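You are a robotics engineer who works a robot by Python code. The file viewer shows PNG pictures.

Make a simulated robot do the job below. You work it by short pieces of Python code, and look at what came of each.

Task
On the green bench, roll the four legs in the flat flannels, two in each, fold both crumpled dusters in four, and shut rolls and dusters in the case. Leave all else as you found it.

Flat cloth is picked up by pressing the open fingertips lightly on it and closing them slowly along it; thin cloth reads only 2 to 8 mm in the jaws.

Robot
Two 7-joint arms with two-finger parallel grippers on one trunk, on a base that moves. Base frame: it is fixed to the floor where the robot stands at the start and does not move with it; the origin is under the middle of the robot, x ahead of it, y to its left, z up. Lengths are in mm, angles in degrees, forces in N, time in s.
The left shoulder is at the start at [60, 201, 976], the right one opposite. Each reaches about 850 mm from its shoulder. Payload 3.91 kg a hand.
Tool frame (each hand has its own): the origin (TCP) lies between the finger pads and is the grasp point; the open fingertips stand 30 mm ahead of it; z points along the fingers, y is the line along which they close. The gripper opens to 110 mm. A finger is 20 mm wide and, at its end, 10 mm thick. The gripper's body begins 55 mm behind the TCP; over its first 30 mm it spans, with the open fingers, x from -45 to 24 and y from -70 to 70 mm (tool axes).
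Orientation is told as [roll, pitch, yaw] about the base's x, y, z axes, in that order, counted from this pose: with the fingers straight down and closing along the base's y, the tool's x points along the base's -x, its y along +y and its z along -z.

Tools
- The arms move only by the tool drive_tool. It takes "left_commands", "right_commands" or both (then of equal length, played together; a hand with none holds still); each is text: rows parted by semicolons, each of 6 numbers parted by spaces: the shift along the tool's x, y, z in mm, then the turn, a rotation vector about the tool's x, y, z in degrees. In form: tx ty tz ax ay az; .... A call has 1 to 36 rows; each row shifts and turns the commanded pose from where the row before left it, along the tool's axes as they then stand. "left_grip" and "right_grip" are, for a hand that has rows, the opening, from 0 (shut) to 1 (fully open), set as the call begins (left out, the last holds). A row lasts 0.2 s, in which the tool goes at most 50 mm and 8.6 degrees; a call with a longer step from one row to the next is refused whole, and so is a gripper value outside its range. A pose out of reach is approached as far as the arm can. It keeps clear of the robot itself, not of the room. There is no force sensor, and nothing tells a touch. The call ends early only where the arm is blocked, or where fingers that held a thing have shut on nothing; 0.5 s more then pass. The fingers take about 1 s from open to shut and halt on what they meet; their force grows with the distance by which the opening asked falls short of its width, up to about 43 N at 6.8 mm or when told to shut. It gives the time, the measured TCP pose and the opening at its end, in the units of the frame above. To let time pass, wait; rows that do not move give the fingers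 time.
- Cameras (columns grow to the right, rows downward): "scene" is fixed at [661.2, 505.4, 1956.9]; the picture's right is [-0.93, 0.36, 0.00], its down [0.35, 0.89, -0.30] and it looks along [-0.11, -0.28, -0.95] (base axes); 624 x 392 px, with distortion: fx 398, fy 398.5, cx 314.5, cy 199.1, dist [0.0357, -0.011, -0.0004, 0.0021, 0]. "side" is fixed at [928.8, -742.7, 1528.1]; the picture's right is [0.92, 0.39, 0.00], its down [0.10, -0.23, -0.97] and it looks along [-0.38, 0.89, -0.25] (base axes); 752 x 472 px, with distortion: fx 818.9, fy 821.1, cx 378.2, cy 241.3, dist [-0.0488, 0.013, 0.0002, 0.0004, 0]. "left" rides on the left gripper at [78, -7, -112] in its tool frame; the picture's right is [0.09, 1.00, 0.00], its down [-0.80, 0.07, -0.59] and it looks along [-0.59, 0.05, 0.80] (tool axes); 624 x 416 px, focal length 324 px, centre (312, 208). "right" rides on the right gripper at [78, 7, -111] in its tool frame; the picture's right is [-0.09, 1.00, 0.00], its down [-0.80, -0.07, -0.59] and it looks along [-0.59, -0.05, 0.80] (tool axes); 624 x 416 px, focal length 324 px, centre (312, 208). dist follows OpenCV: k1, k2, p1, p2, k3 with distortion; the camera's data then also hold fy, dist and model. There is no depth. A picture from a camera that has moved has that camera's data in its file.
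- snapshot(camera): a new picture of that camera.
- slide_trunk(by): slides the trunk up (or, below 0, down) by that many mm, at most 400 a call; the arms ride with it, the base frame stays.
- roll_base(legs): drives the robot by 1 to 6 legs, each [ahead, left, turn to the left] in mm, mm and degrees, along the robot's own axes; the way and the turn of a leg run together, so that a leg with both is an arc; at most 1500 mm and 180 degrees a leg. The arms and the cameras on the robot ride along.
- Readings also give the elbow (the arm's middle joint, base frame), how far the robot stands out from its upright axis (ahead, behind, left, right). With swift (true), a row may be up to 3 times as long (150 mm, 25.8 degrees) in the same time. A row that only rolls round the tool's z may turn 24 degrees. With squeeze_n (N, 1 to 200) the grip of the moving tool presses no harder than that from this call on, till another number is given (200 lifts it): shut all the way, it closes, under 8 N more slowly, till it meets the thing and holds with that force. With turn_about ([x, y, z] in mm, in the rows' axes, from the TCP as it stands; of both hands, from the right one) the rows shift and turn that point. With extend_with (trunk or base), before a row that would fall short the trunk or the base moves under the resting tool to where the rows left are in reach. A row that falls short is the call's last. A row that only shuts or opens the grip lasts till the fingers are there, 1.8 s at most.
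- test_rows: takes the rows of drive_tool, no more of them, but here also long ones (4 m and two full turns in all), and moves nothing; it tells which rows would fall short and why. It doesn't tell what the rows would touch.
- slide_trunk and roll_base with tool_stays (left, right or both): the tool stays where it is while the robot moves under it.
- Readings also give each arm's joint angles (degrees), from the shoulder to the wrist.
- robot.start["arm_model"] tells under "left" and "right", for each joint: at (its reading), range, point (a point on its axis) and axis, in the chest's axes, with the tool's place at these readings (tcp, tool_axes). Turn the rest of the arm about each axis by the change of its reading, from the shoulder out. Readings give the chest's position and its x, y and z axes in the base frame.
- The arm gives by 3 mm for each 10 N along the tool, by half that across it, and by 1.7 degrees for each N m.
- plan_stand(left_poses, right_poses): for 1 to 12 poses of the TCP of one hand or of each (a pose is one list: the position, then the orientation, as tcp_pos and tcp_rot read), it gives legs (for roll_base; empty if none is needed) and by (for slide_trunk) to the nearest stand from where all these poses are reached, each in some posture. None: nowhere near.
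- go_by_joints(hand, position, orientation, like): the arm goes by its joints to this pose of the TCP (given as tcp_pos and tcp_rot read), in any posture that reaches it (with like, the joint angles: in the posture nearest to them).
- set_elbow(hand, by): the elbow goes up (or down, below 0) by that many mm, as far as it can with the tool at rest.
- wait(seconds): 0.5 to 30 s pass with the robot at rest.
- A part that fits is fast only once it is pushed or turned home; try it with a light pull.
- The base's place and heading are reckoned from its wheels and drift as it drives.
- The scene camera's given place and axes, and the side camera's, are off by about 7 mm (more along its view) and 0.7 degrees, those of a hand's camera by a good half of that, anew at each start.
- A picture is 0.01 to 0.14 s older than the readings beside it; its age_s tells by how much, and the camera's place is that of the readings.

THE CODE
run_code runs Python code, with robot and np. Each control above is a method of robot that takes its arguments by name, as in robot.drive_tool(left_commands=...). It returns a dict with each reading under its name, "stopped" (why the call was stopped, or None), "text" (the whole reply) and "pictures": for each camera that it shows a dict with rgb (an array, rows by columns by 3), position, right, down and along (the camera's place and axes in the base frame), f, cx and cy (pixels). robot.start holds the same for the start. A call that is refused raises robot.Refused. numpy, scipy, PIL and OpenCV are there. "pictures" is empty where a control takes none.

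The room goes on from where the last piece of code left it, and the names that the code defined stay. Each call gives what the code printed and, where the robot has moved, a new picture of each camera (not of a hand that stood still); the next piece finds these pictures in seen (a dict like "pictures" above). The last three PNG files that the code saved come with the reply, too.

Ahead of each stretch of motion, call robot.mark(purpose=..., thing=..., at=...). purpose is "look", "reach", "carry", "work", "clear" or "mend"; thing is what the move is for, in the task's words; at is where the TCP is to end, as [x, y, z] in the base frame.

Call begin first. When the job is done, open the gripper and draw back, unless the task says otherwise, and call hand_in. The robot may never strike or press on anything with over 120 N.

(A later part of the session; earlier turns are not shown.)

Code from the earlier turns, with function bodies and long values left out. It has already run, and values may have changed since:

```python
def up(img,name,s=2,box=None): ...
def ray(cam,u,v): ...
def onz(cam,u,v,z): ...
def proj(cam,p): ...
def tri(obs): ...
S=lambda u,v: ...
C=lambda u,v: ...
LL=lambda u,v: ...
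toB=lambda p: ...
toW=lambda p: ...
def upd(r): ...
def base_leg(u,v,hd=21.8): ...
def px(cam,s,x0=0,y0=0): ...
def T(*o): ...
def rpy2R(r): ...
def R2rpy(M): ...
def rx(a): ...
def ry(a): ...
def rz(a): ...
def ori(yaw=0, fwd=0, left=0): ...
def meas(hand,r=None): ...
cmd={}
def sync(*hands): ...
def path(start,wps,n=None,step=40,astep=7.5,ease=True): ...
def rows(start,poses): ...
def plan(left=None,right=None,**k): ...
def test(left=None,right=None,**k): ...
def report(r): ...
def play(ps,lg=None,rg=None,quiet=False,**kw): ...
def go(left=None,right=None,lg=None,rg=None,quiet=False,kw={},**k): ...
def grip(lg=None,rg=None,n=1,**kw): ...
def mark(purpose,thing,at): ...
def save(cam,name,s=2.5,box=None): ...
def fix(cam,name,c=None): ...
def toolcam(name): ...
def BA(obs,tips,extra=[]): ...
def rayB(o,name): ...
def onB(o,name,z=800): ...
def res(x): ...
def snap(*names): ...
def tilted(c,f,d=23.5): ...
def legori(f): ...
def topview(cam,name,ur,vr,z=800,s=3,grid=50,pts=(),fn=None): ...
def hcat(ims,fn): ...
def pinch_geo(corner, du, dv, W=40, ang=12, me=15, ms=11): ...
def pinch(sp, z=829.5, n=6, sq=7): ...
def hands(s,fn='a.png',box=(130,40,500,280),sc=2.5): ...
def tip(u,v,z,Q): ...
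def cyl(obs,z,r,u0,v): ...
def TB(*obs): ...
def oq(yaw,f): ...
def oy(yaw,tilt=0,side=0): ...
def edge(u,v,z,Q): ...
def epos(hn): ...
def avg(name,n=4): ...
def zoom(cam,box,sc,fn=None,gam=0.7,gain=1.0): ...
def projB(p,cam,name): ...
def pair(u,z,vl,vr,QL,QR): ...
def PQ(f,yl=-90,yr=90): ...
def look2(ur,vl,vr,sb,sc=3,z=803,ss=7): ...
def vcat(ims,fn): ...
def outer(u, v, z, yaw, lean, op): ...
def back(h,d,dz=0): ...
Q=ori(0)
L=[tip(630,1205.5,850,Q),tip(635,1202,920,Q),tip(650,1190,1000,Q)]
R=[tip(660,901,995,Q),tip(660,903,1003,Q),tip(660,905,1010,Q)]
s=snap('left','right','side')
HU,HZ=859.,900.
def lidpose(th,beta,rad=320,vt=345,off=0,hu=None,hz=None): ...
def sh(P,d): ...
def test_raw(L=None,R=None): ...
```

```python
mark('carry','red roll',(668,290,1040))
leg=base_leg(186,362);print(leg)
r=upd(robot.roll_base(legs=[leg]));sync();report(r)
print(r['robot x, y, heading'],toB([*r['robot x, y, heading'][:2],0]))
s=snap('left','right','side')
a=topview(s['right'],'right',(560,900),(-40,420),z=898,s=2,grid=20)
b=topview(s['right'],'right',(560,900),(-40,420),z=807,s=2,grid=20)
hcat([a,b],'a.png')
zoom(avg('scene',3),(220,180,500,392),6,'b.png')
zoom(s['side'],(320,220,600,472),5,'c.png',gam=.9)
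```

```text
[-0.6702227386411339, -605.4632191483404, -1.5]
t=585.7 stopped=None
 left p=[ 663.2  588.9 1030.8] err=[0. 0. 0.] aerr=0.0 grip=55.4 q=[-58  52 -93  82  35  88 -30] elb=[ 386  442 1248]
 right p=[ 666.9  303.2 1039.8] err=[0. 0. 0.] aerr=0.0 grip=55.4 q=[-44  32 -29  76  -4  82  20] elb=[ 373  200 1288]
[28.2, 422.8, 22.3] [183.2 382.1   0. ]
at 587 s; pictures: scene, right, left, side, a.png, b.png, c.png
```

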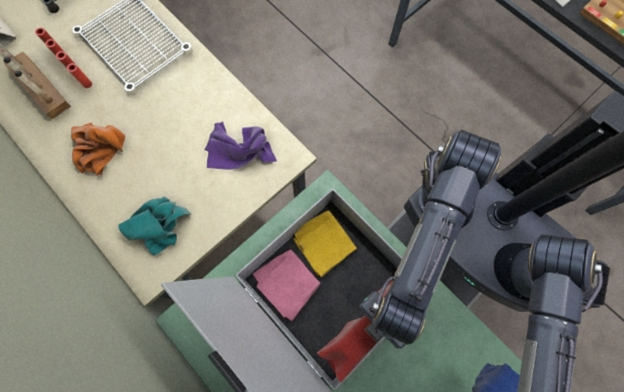

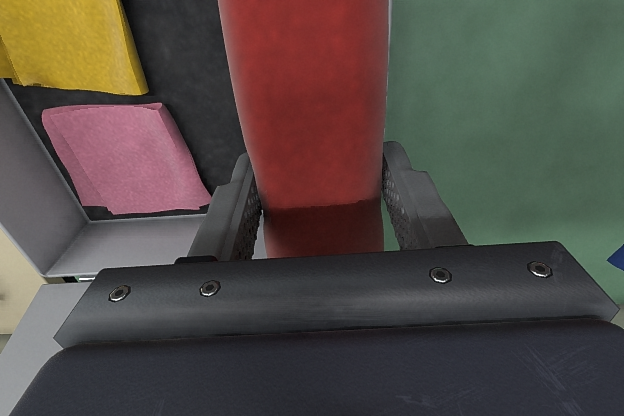

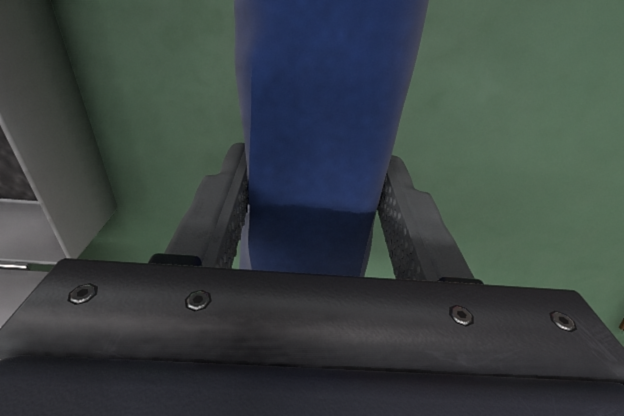

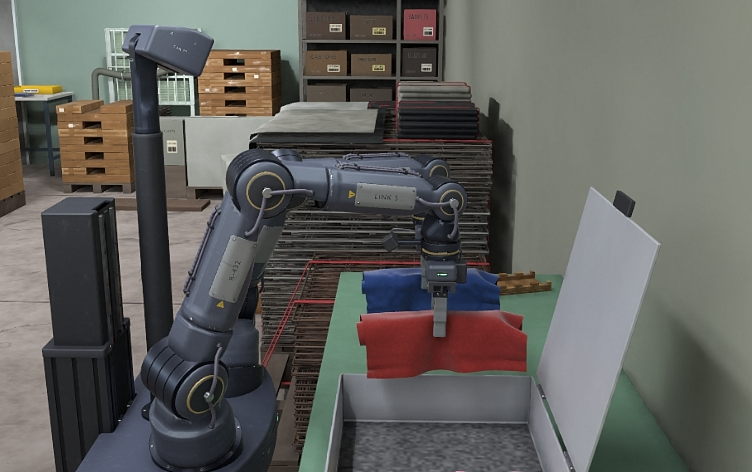

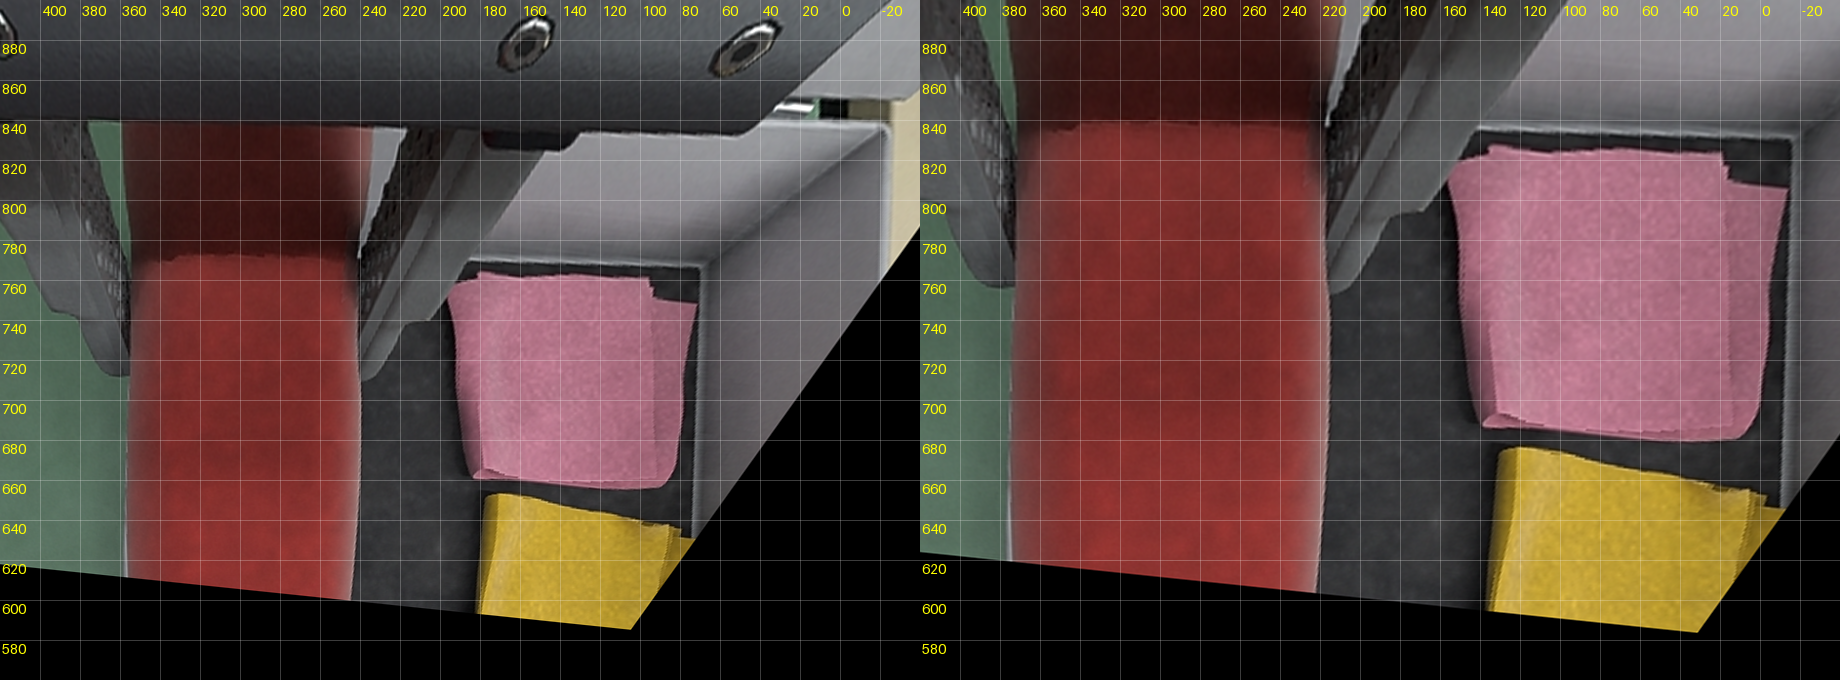

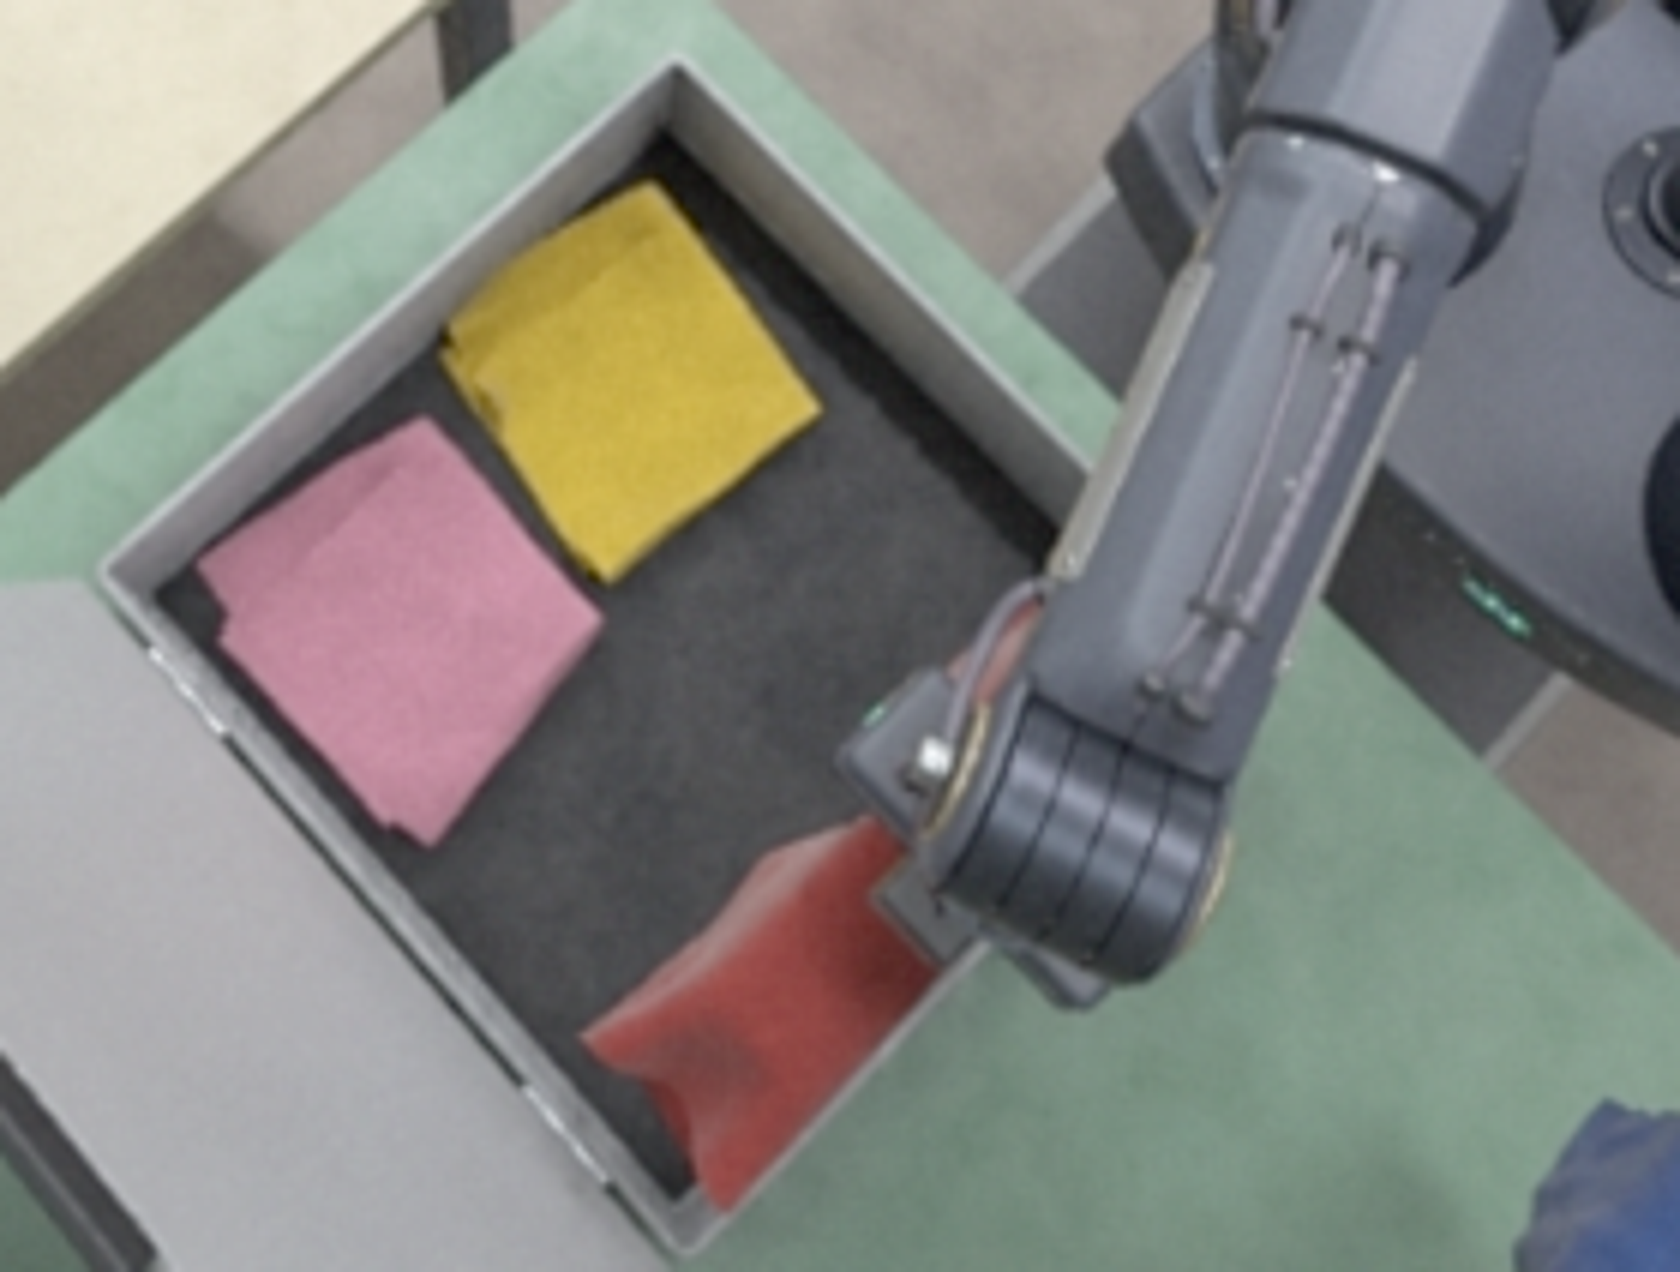

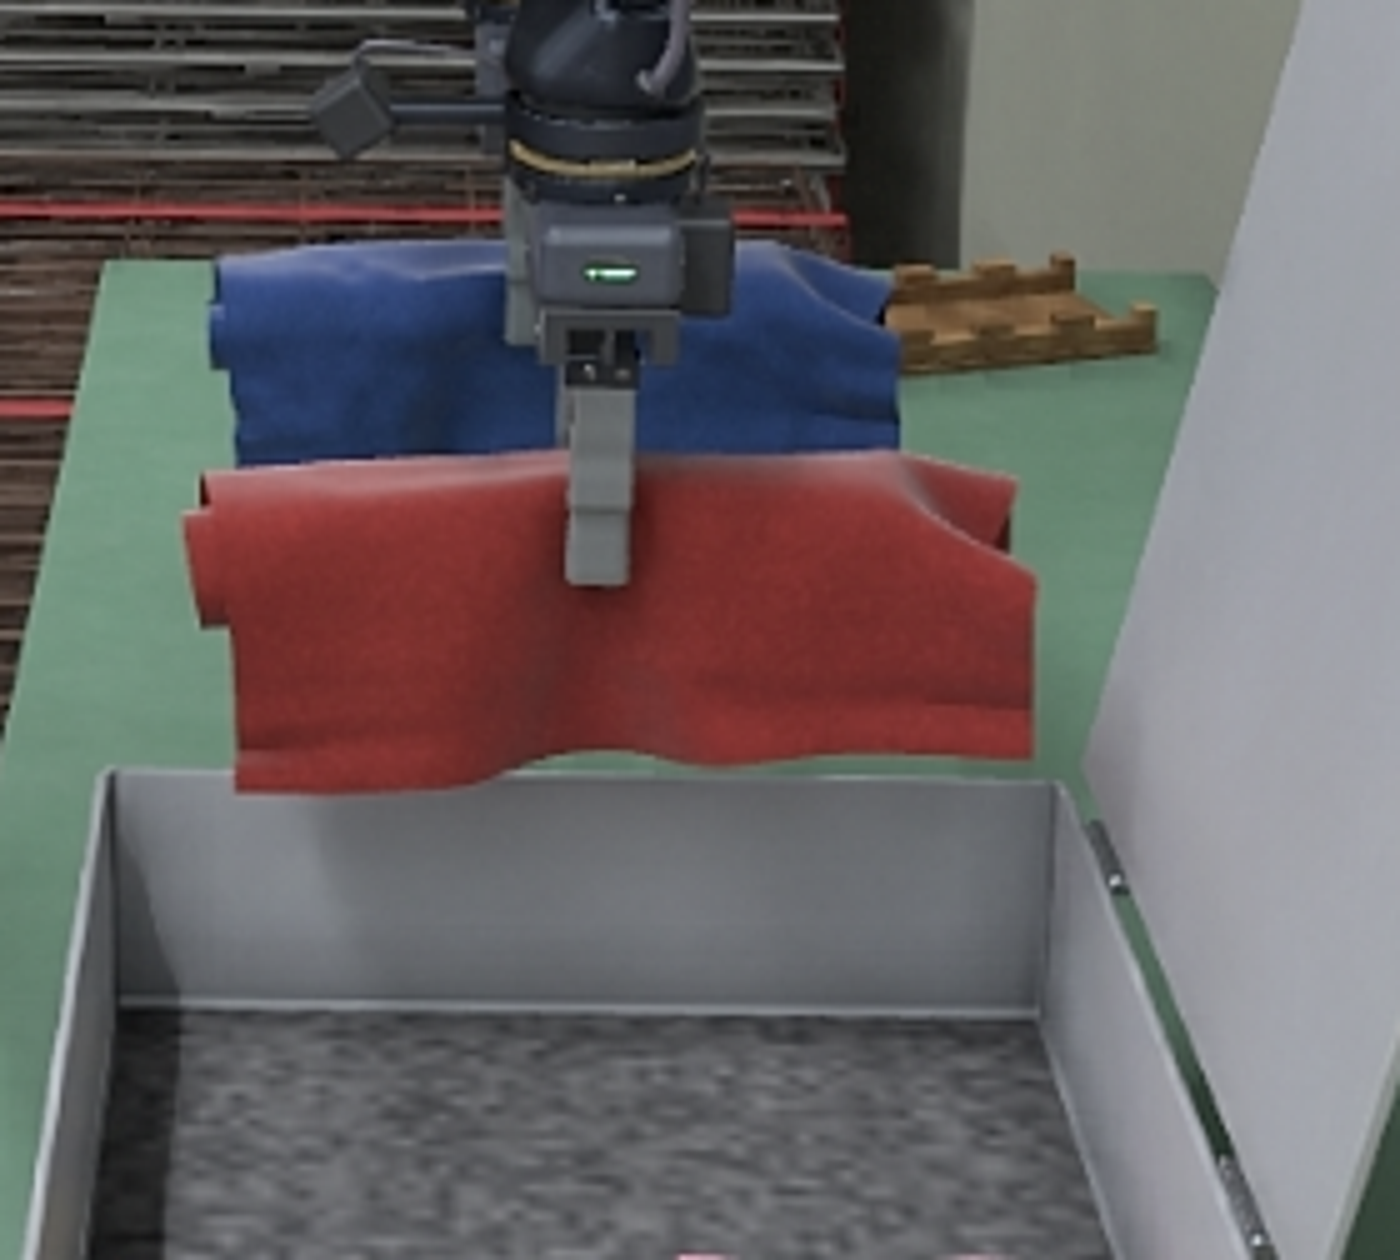

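```python
cl=avg('left',4);cr=avg('right',4);cs=avg('side',3)
hcat([zoom(cl,(0,130,130,310),6,gam=.55),zoom(cr,(0,170,180,350),6,gam=.8)],'a.png')
zoom(cr,(340,0,460,170),6,'b.png',gam=.8)
```

```text
at 587 s; pictures: a.png, b.png
```

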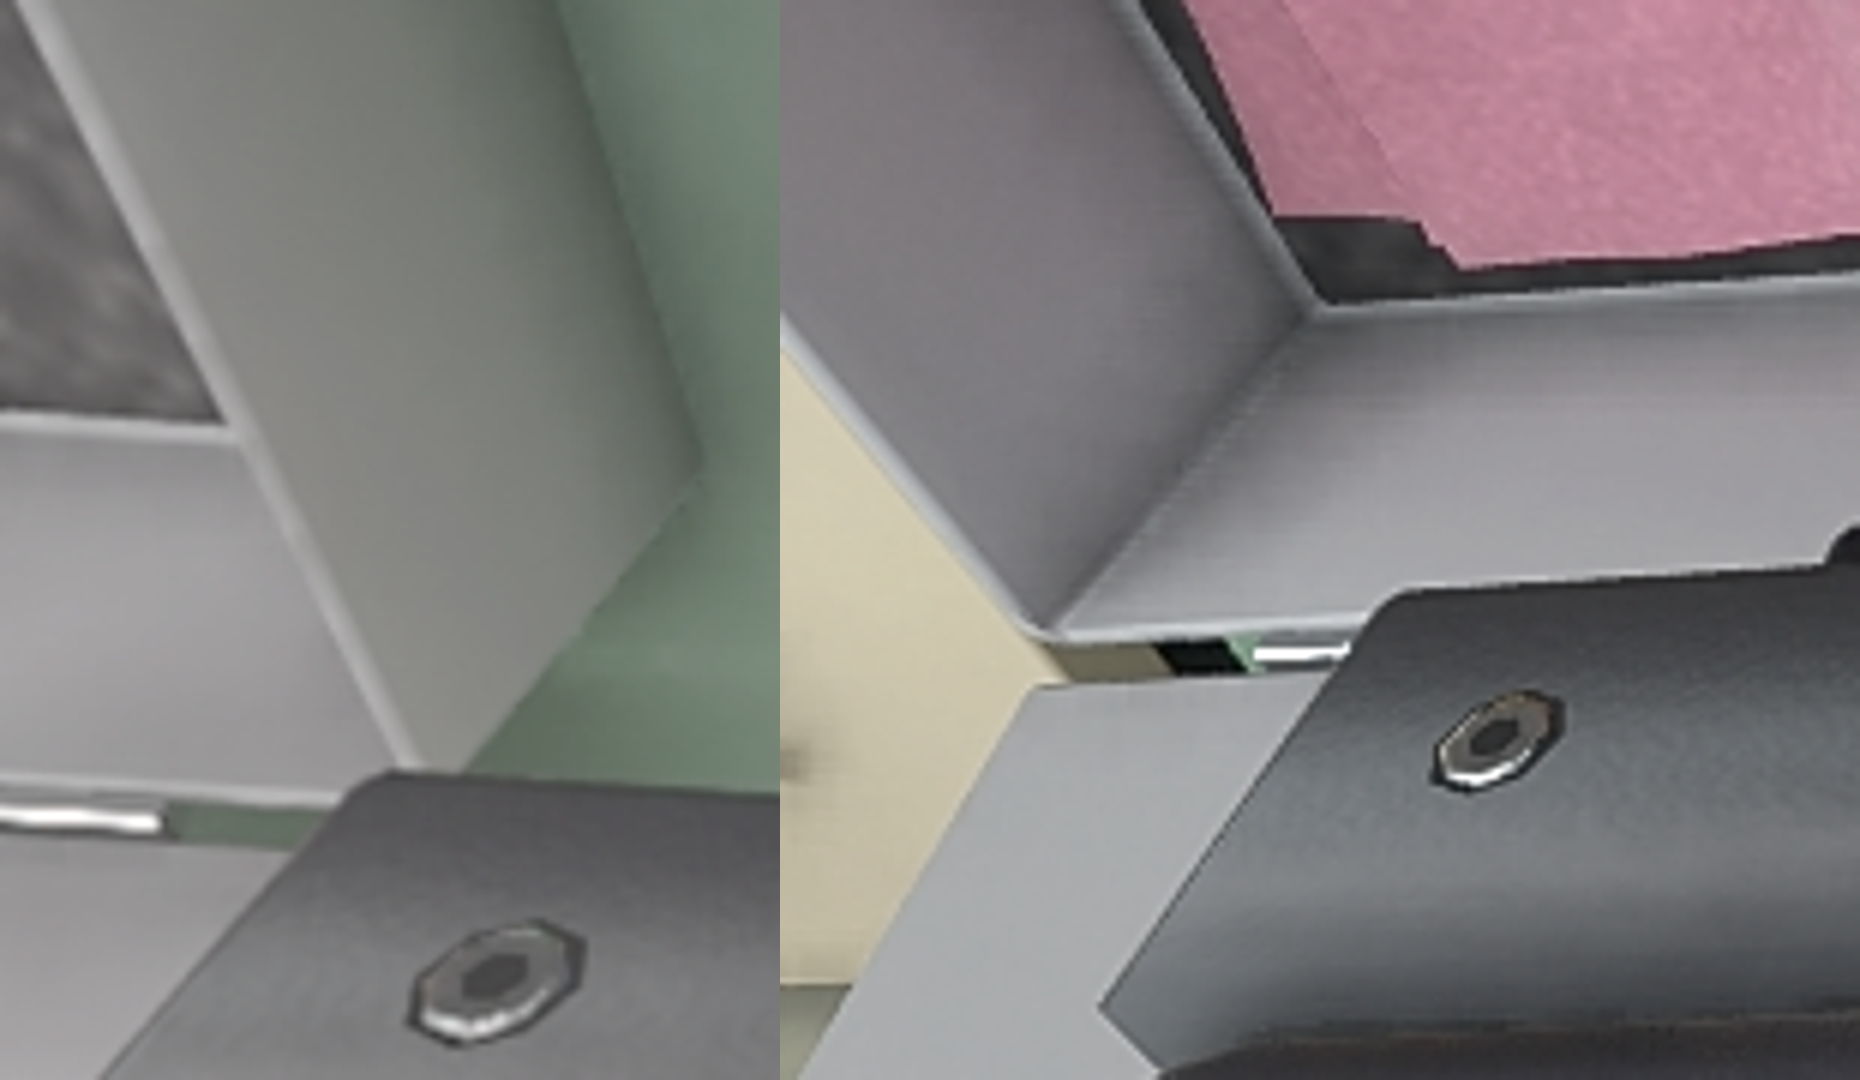

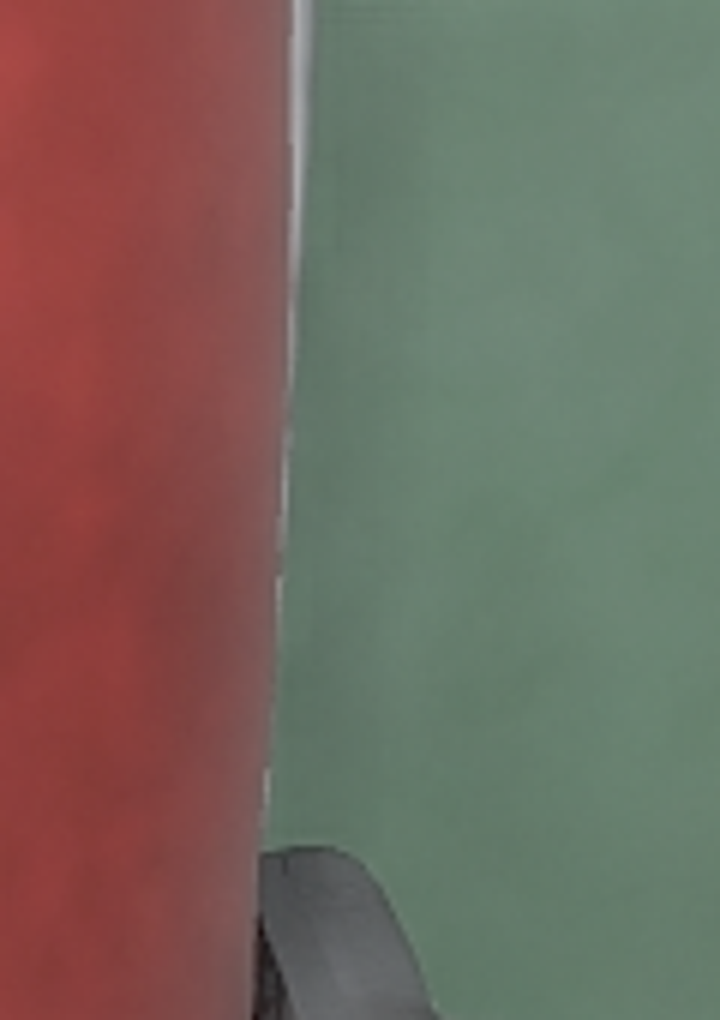

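```python
PL=px(cl,6,0,130);PR0=px(cr,6,0,170);PR=lambda x,y:PR0(x-780,y);PR2=px(cr,6,340,0)
print('L bottom outer far corner',onB(PL(704,472),'left',800),' bottom edge',onB(PL(555,0),'left',800))
for z in (895,900,905):
    print(z,'L rim outer',onB(PL(52,0),'left',z),onB(PL(425,765),'left',z),'inner',onB(PL(14,0),'left',z),'far rim in/out',onB(PL(100,780),'left',z),onB(PL(100,800),'left',z),'hinge',onB(PL(165,822),'left',z))
    print(z,'R rim +v outer',onB(PR2(315,0),'right',z),onB(PR2(274,800),'right',z),'R corner inner',onB(PR(1052,630),'right',z),'outer',onB(PR(1038,643),'right',z),'hinge',onB(PR(1255,655),'right',z))
print('R floor corner',onB(PR(1315,315),'right',805),'L floor far',onB(PL(100,432),'left',805))
PS=px(cs,5,320,220)
def onV(o,name,v):
    a,b=rayB(o,name);return a+b*(v-a[1])/b[1]
for nm,p,v in (('rim near in',(116,775),357),('rim far in',(1053,785),357),('floor near',(119,1000),357),('floor far',(1037,1010),357),('finger',(598,586),275),('red near',(185,512),275),('red far',(1036,575),275),('tail near',(238,792),275),('tail mid',(600,752),265),('tail far',(1033,758),275),('blue near',(210,340),560),('blue far',(903,350),560),('lfinger L edge',(506,343),560)):
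    print(nm,onV(PS(*p),'side',v))
```

```text
L bottom outer far corner [848.8 350.4 800. ]  bottom edge [742.8 354.6 800. ]
895 L rim outer [702.7 355.7 895. ] [840.5 351.6 895. ] inner [703.1 350.8 895. ] far rim in/out [847.8 294.5 895. ] [852.9 292.2 895. ] hinge [857.7 300.9 895. ]
895 R rim +v outer [612.1 359.4 895. ] [706.  357.7 895. ] R corner inner [838.5 -23.9 895. ] outer [841.7 -28.7 895. ] hinge [849.4  10.6 895. ]
900 L rim outer [700.3 360.5 900. ] [835.2 356.5 900. ] inner [700.6 355.8 900. ] far rim in/out [842.3 300.6 900. ] [847.3 298.3 900. ] hinge [852.  306.9 900. ]
900 R rim +v outer [611.6 358.3 900. ] [703.7 356.7 900. ] R corner inner [833.6 -17.4 900. ] outer [836.7 -22.1 900. ] hinge [844.3  16.4 900. ]
905 L rim outer [697.9 365.3 905. ] [829.8 361.4 905. ] inner [698.2 360.7 905. ] far rim in/out [836.9 306.7 905. ] [841.7 304.5 905. ] hinge [846.3 312.9 905. ]
905 R rim +v outer [611.2 357.3 905. ] [701.4 355.8 905. ] R corner inner [828.7 -10.9 905. ] outer [831.7 -15.5 905. ] hinge [839.2  22.3 905. ]
R floor corner [834.6 -21.  805. ] L floor far [842.4 232.7 805. ]
rim near in [505.7 357.  899.8]
rim far in [851.3 357.  898.1]
floor near [505.9 357.  808.4]
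floor far [850.2 357.  806.7]
finger [ 676.1  275.  1008. ]
red near [ 534.9  275.  1033.9]
red far [ 825.8  275.  1012.8]
tail near [552.8 275.  930.7]
tail mid [677.5 265.  951. ]
tail far [828.2 275.  945.2]
blue near [ 534.4  560.  1001.6]
blue far [818.5 560.  998.9]
lfinger L edge [ 655.7  560.  1001. ]
at 587 s; pictures: none, as the robot has not moved
```

```python
YW=-1.4
def ot(t): return rz(YW)@ori(0,0,t)
mark('carry','red roll',(662,192,841))
R=[tip(664,300,950,ot(8)),tip(664,299,884,ot(15)),tip(663.5,285,872,ot(15)),tip(663,262,860,ot(15))]
print(test(None,R,step=20)[:200])
r=go(right=R,step=20)
cs=avg('side',2)
zoom(cs,(320,240,600,472),5,'a.png',gam=.9)
zoom(avg('scene',3),(220,180,500,392),6,'b.png')
```

```text
every row is in reach
t=589.1 stopped=None
 left p=[ 663.2  588.9 1030.8] err=[0. 0. 0.] aerr=0.0 grip=55.4 q=[-58  52 -93  82  35  88 -30] elb=[ 386  442 1248]
 right p=[662.5 254.3 889.1] err=[-0.3  0.   0.1] aerr=0.4 grip=55.0 q=[-25  32 -23  97   9  53   1] elb=[ 410  155 1270]
at 589 s; pictures: scene, right, side, a.png, b.png
```

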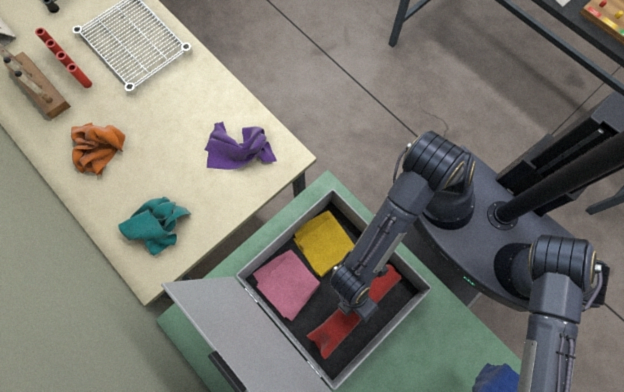

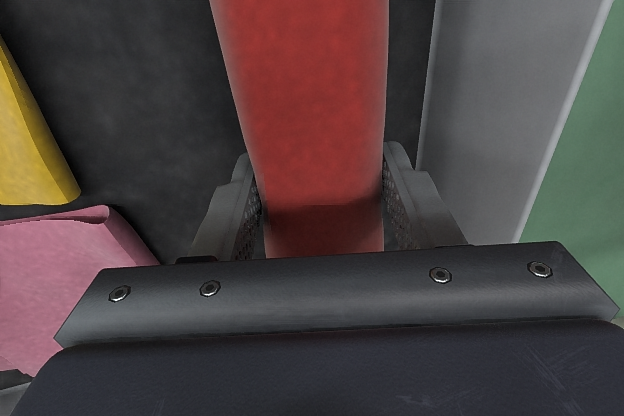

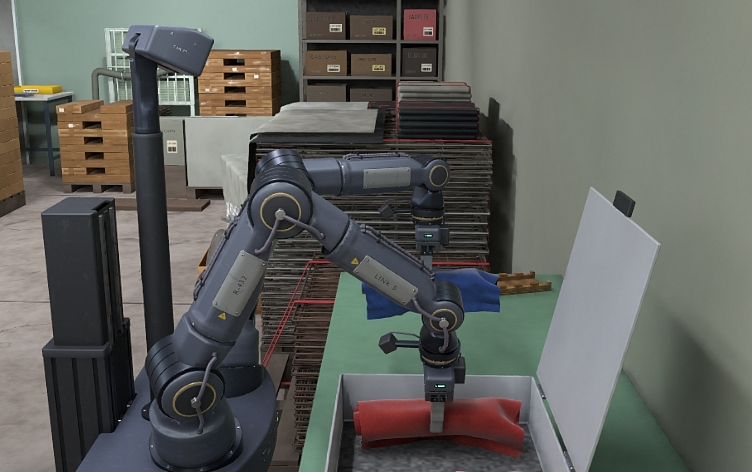

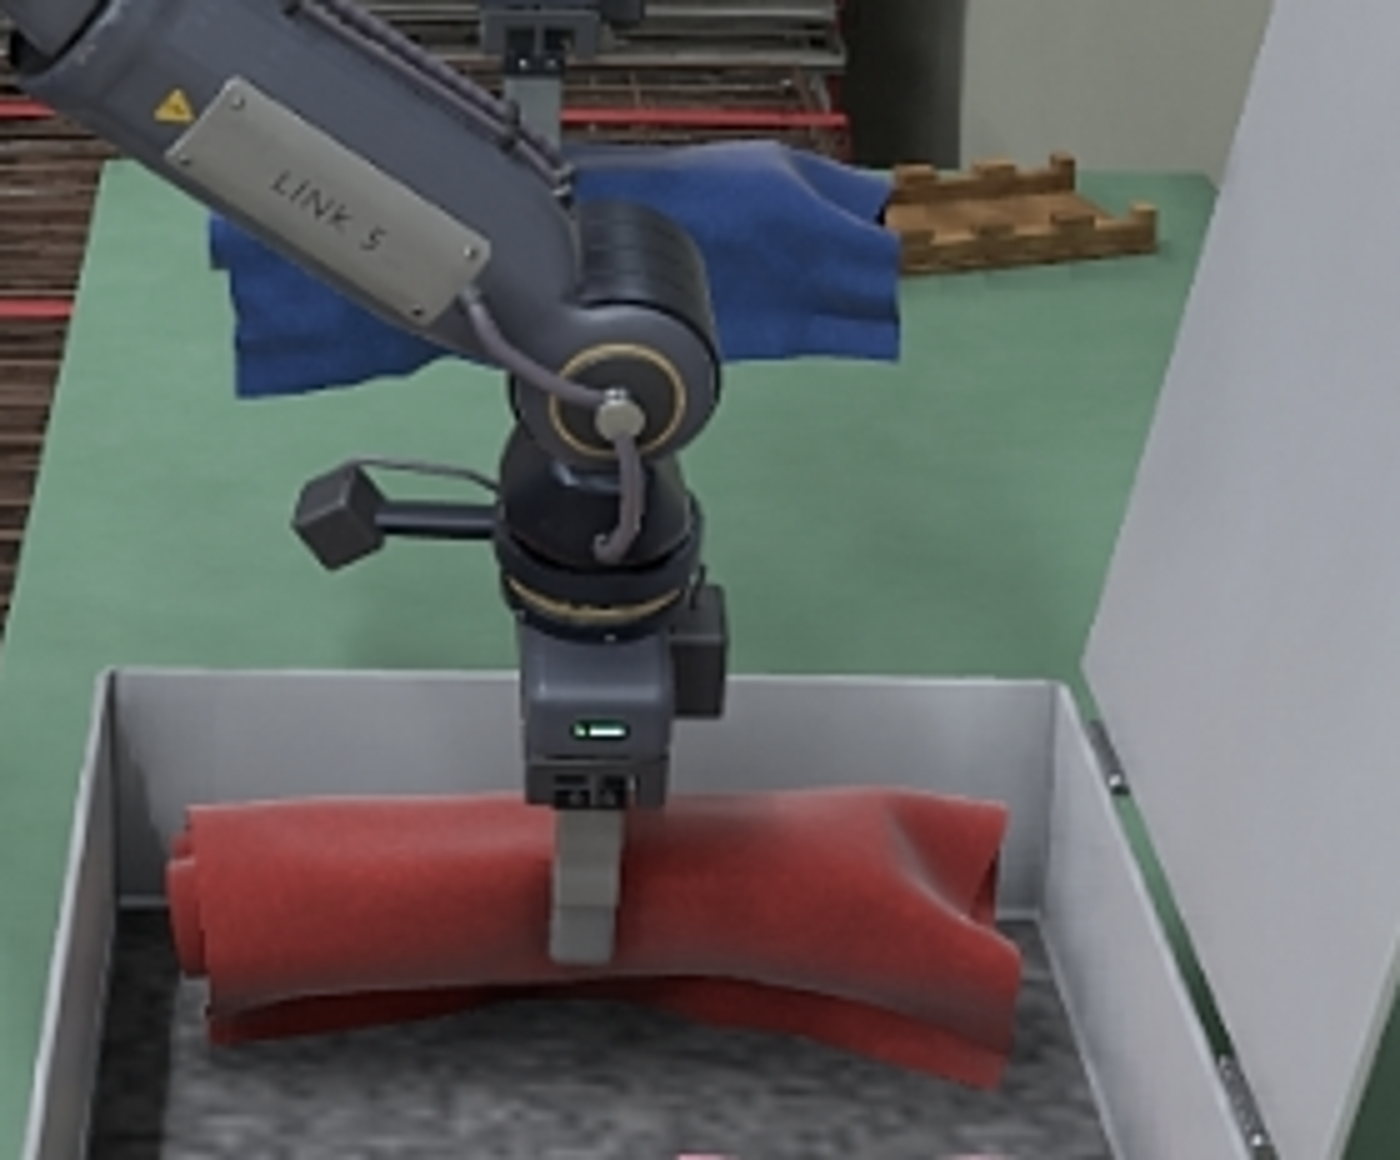

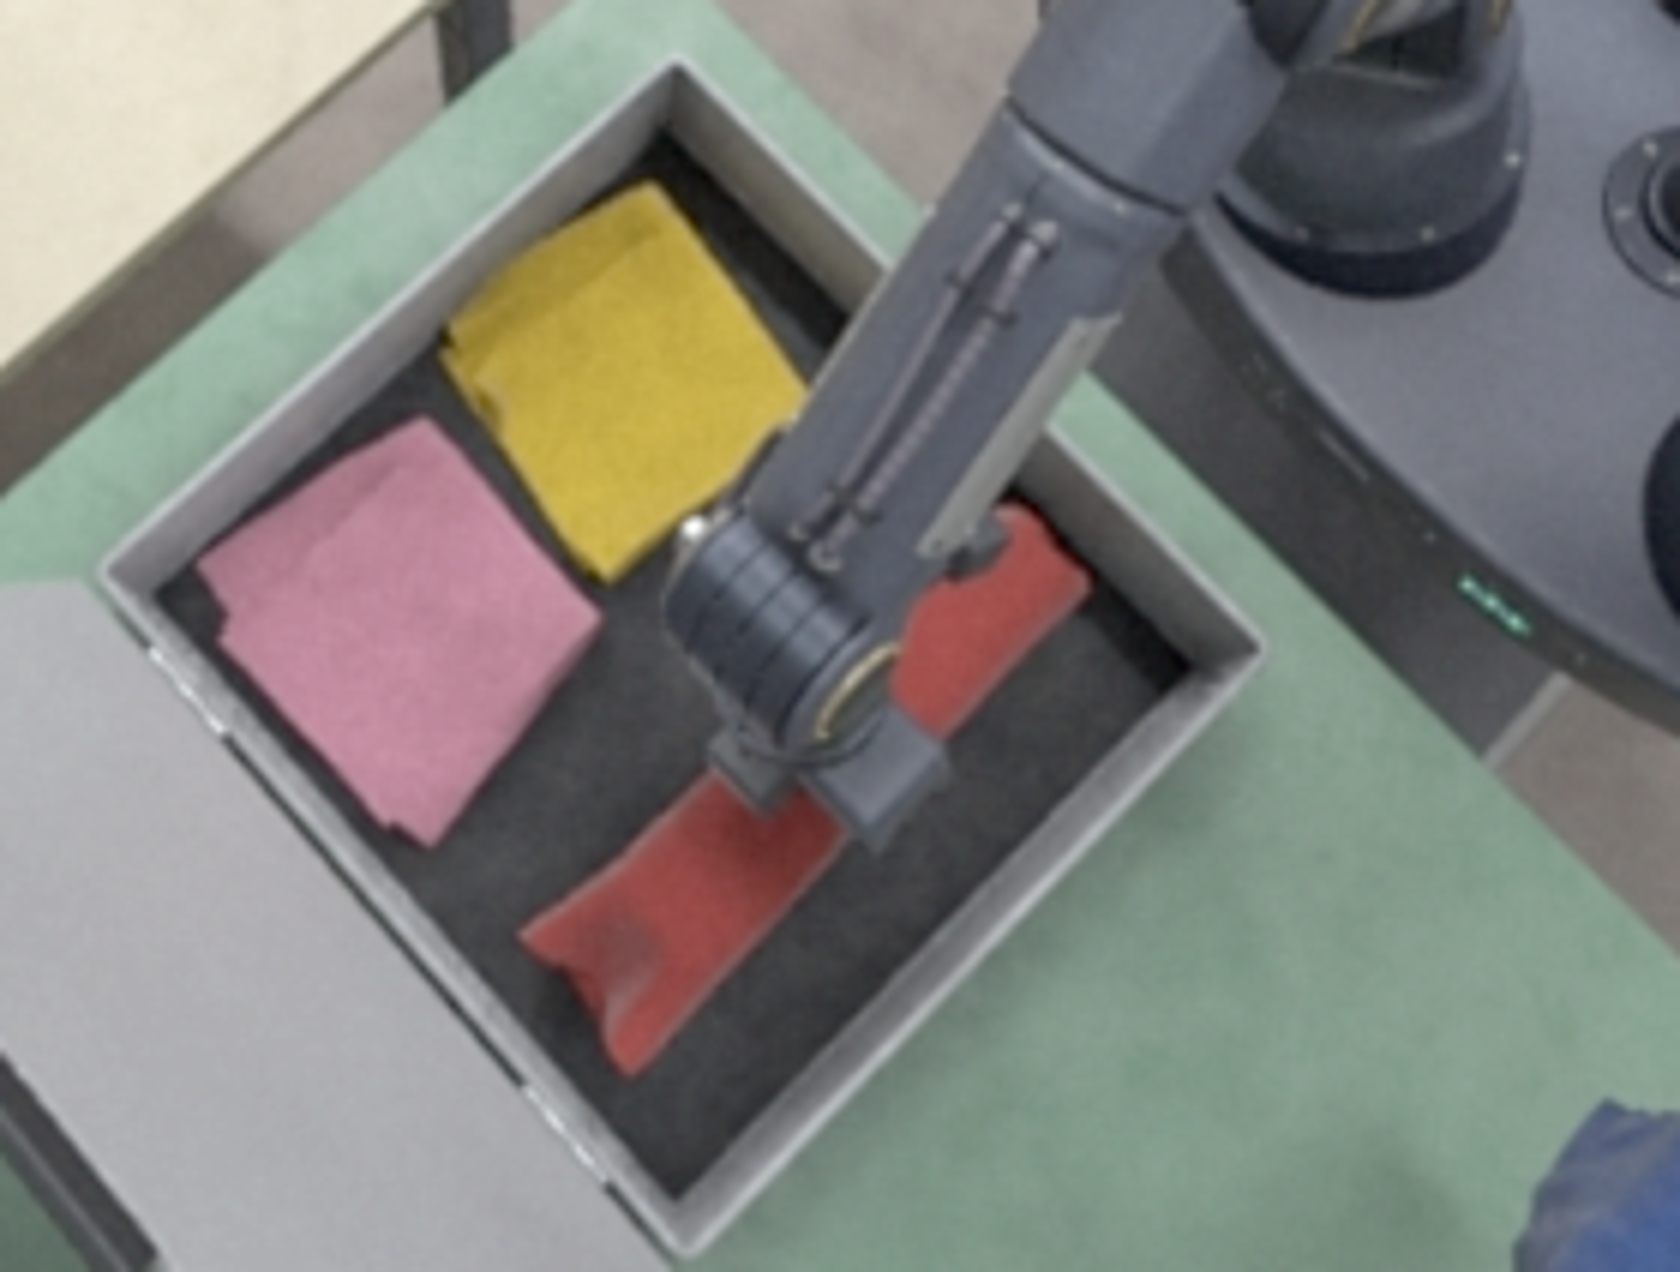

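```python
R=[tip(662.5,236,856,ot(15)),tip(662,212,843,ot(15)),tip(662,197,825,ot(11)),tip(662,193,811,ot(0))]
r=go(right=R,step=15,astep=5)
cs=avg('side',2)
zoom(cs,(320,300,600,472),6,'a.png',gam=.9)
zoom(avg('scene',3),(220,180,500,392),6,'b.png')
```

```text
t=591.4 stopped=None
 left p=[ 663.2  589.1 1030.8] err=[-0.   0.2  0. ] aerr=0.0 grip=55.4 q=[-58  52 -93  82  35  88 -30] elb=[ 386  442 1248]
 right p=[661.5 192.8 841.9] err=[-0.5 -0.2  0.9] aerr=0.1 grip=55.4 q=[-28  38 -32  99  -1  48   4] elb=[ 430  183 1259]
at 591 s; pictures: scene, right, side, a.png, b.png
```

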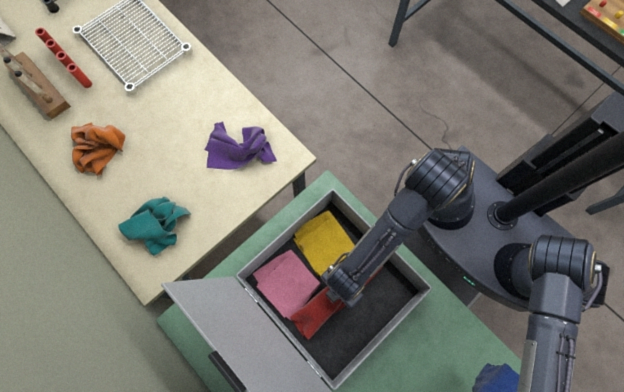

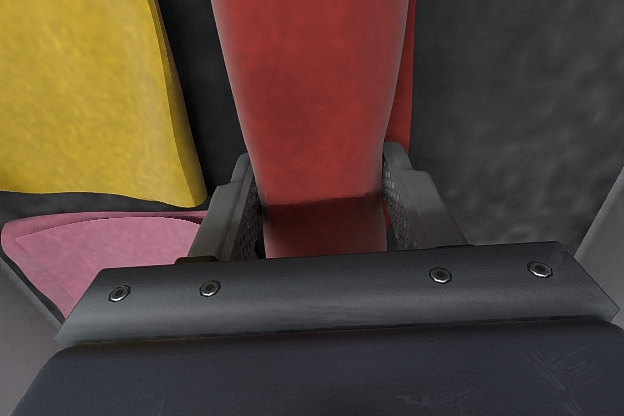

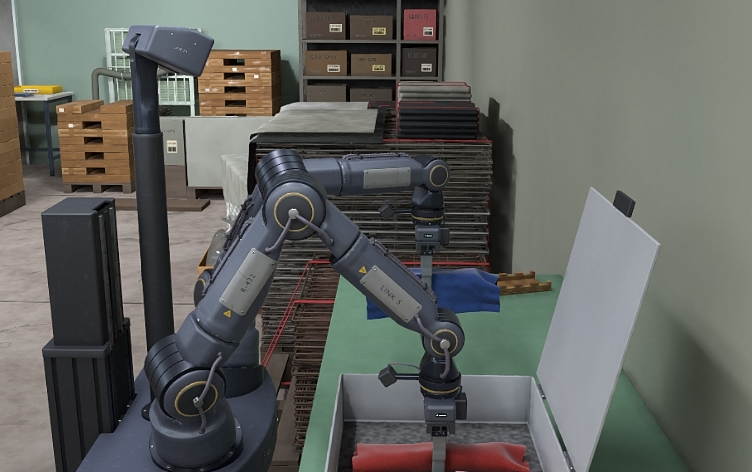

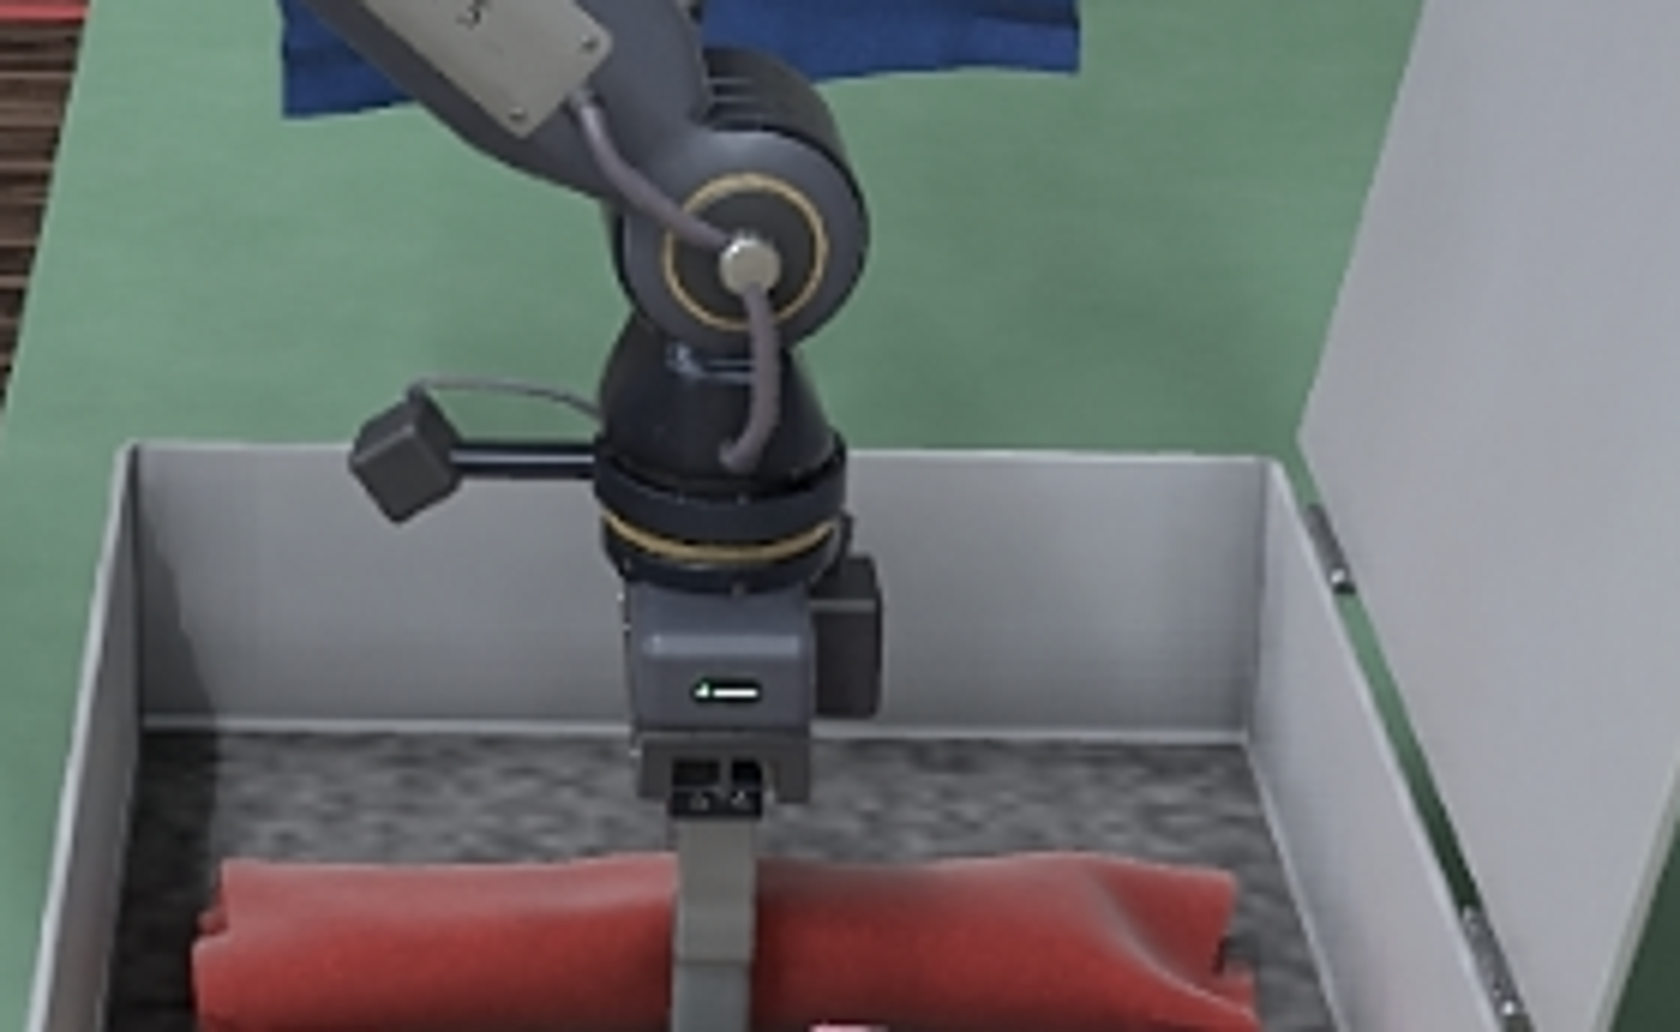

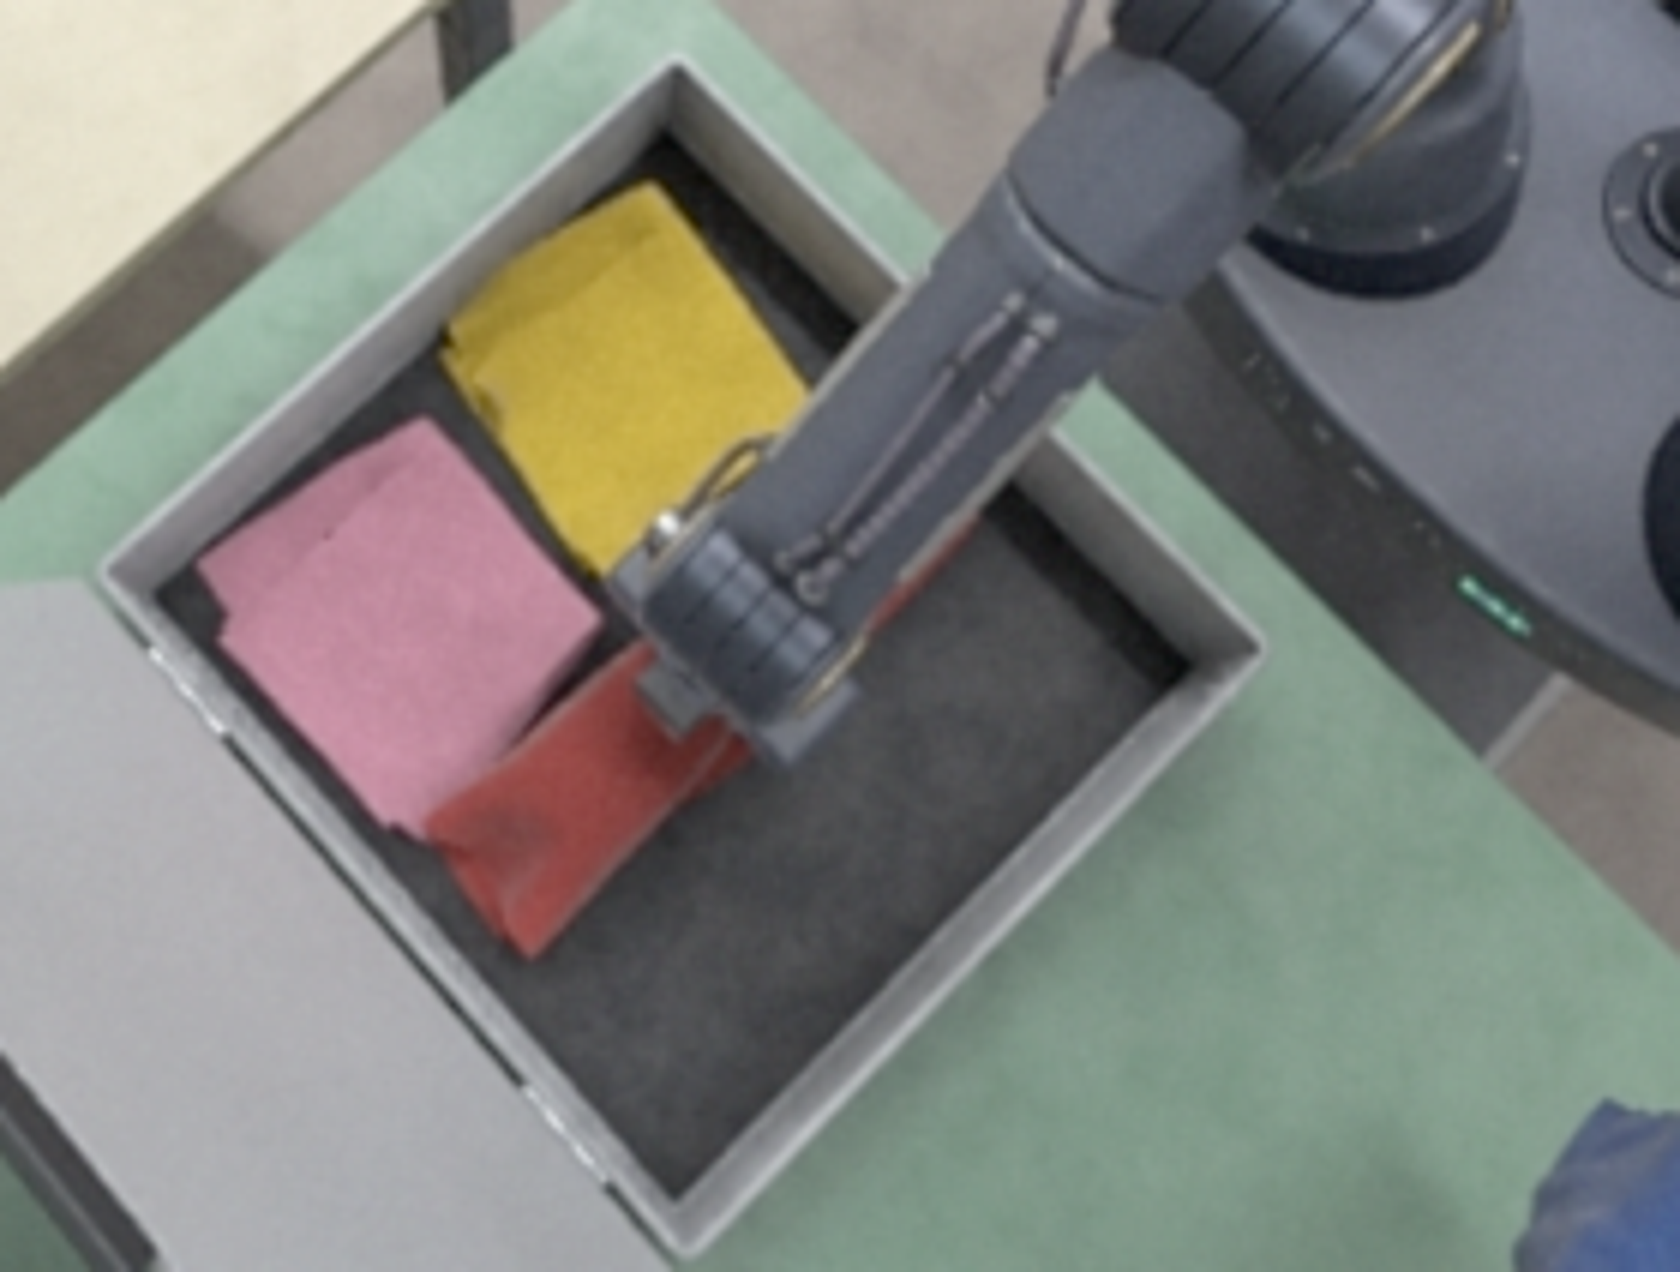

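```python
mark('clear','red roll',(620,-170,1040))
r=grip(rg=79,n=3,quiet=True)
r=go(right=[tip(662,193,870,ot(0)),tip(655,180,950,ot(0))],step=35)
cr=avg('right',2);cs=avg('side',2)
topview(cr,'right',(560,860),(60,380),z=820,s=3,grid=20,fn='a.png')
zoom(cs,(320,240,600,472),5,'b.png',gam=.9)
```

```text
t=594.2 stopped=None
 left p=[ 663.3  589.  1030.7] err=[ 0.   0.1 -0.1] aerr=0.0 grip=55.4 q=[-58  52 -93  82  35  88 -30] elb=[ 387  442 1248]
 right p=[654.5 179.7 980.3] err=[-0.5 -0.3  0.3] aerr=0.1 grip=79.4 q=[-36  25 -35  90  -7  70   7] elb=[ 360  153 1292]
at 594 s; pictures: scene, right, side, a.png, b.png
```

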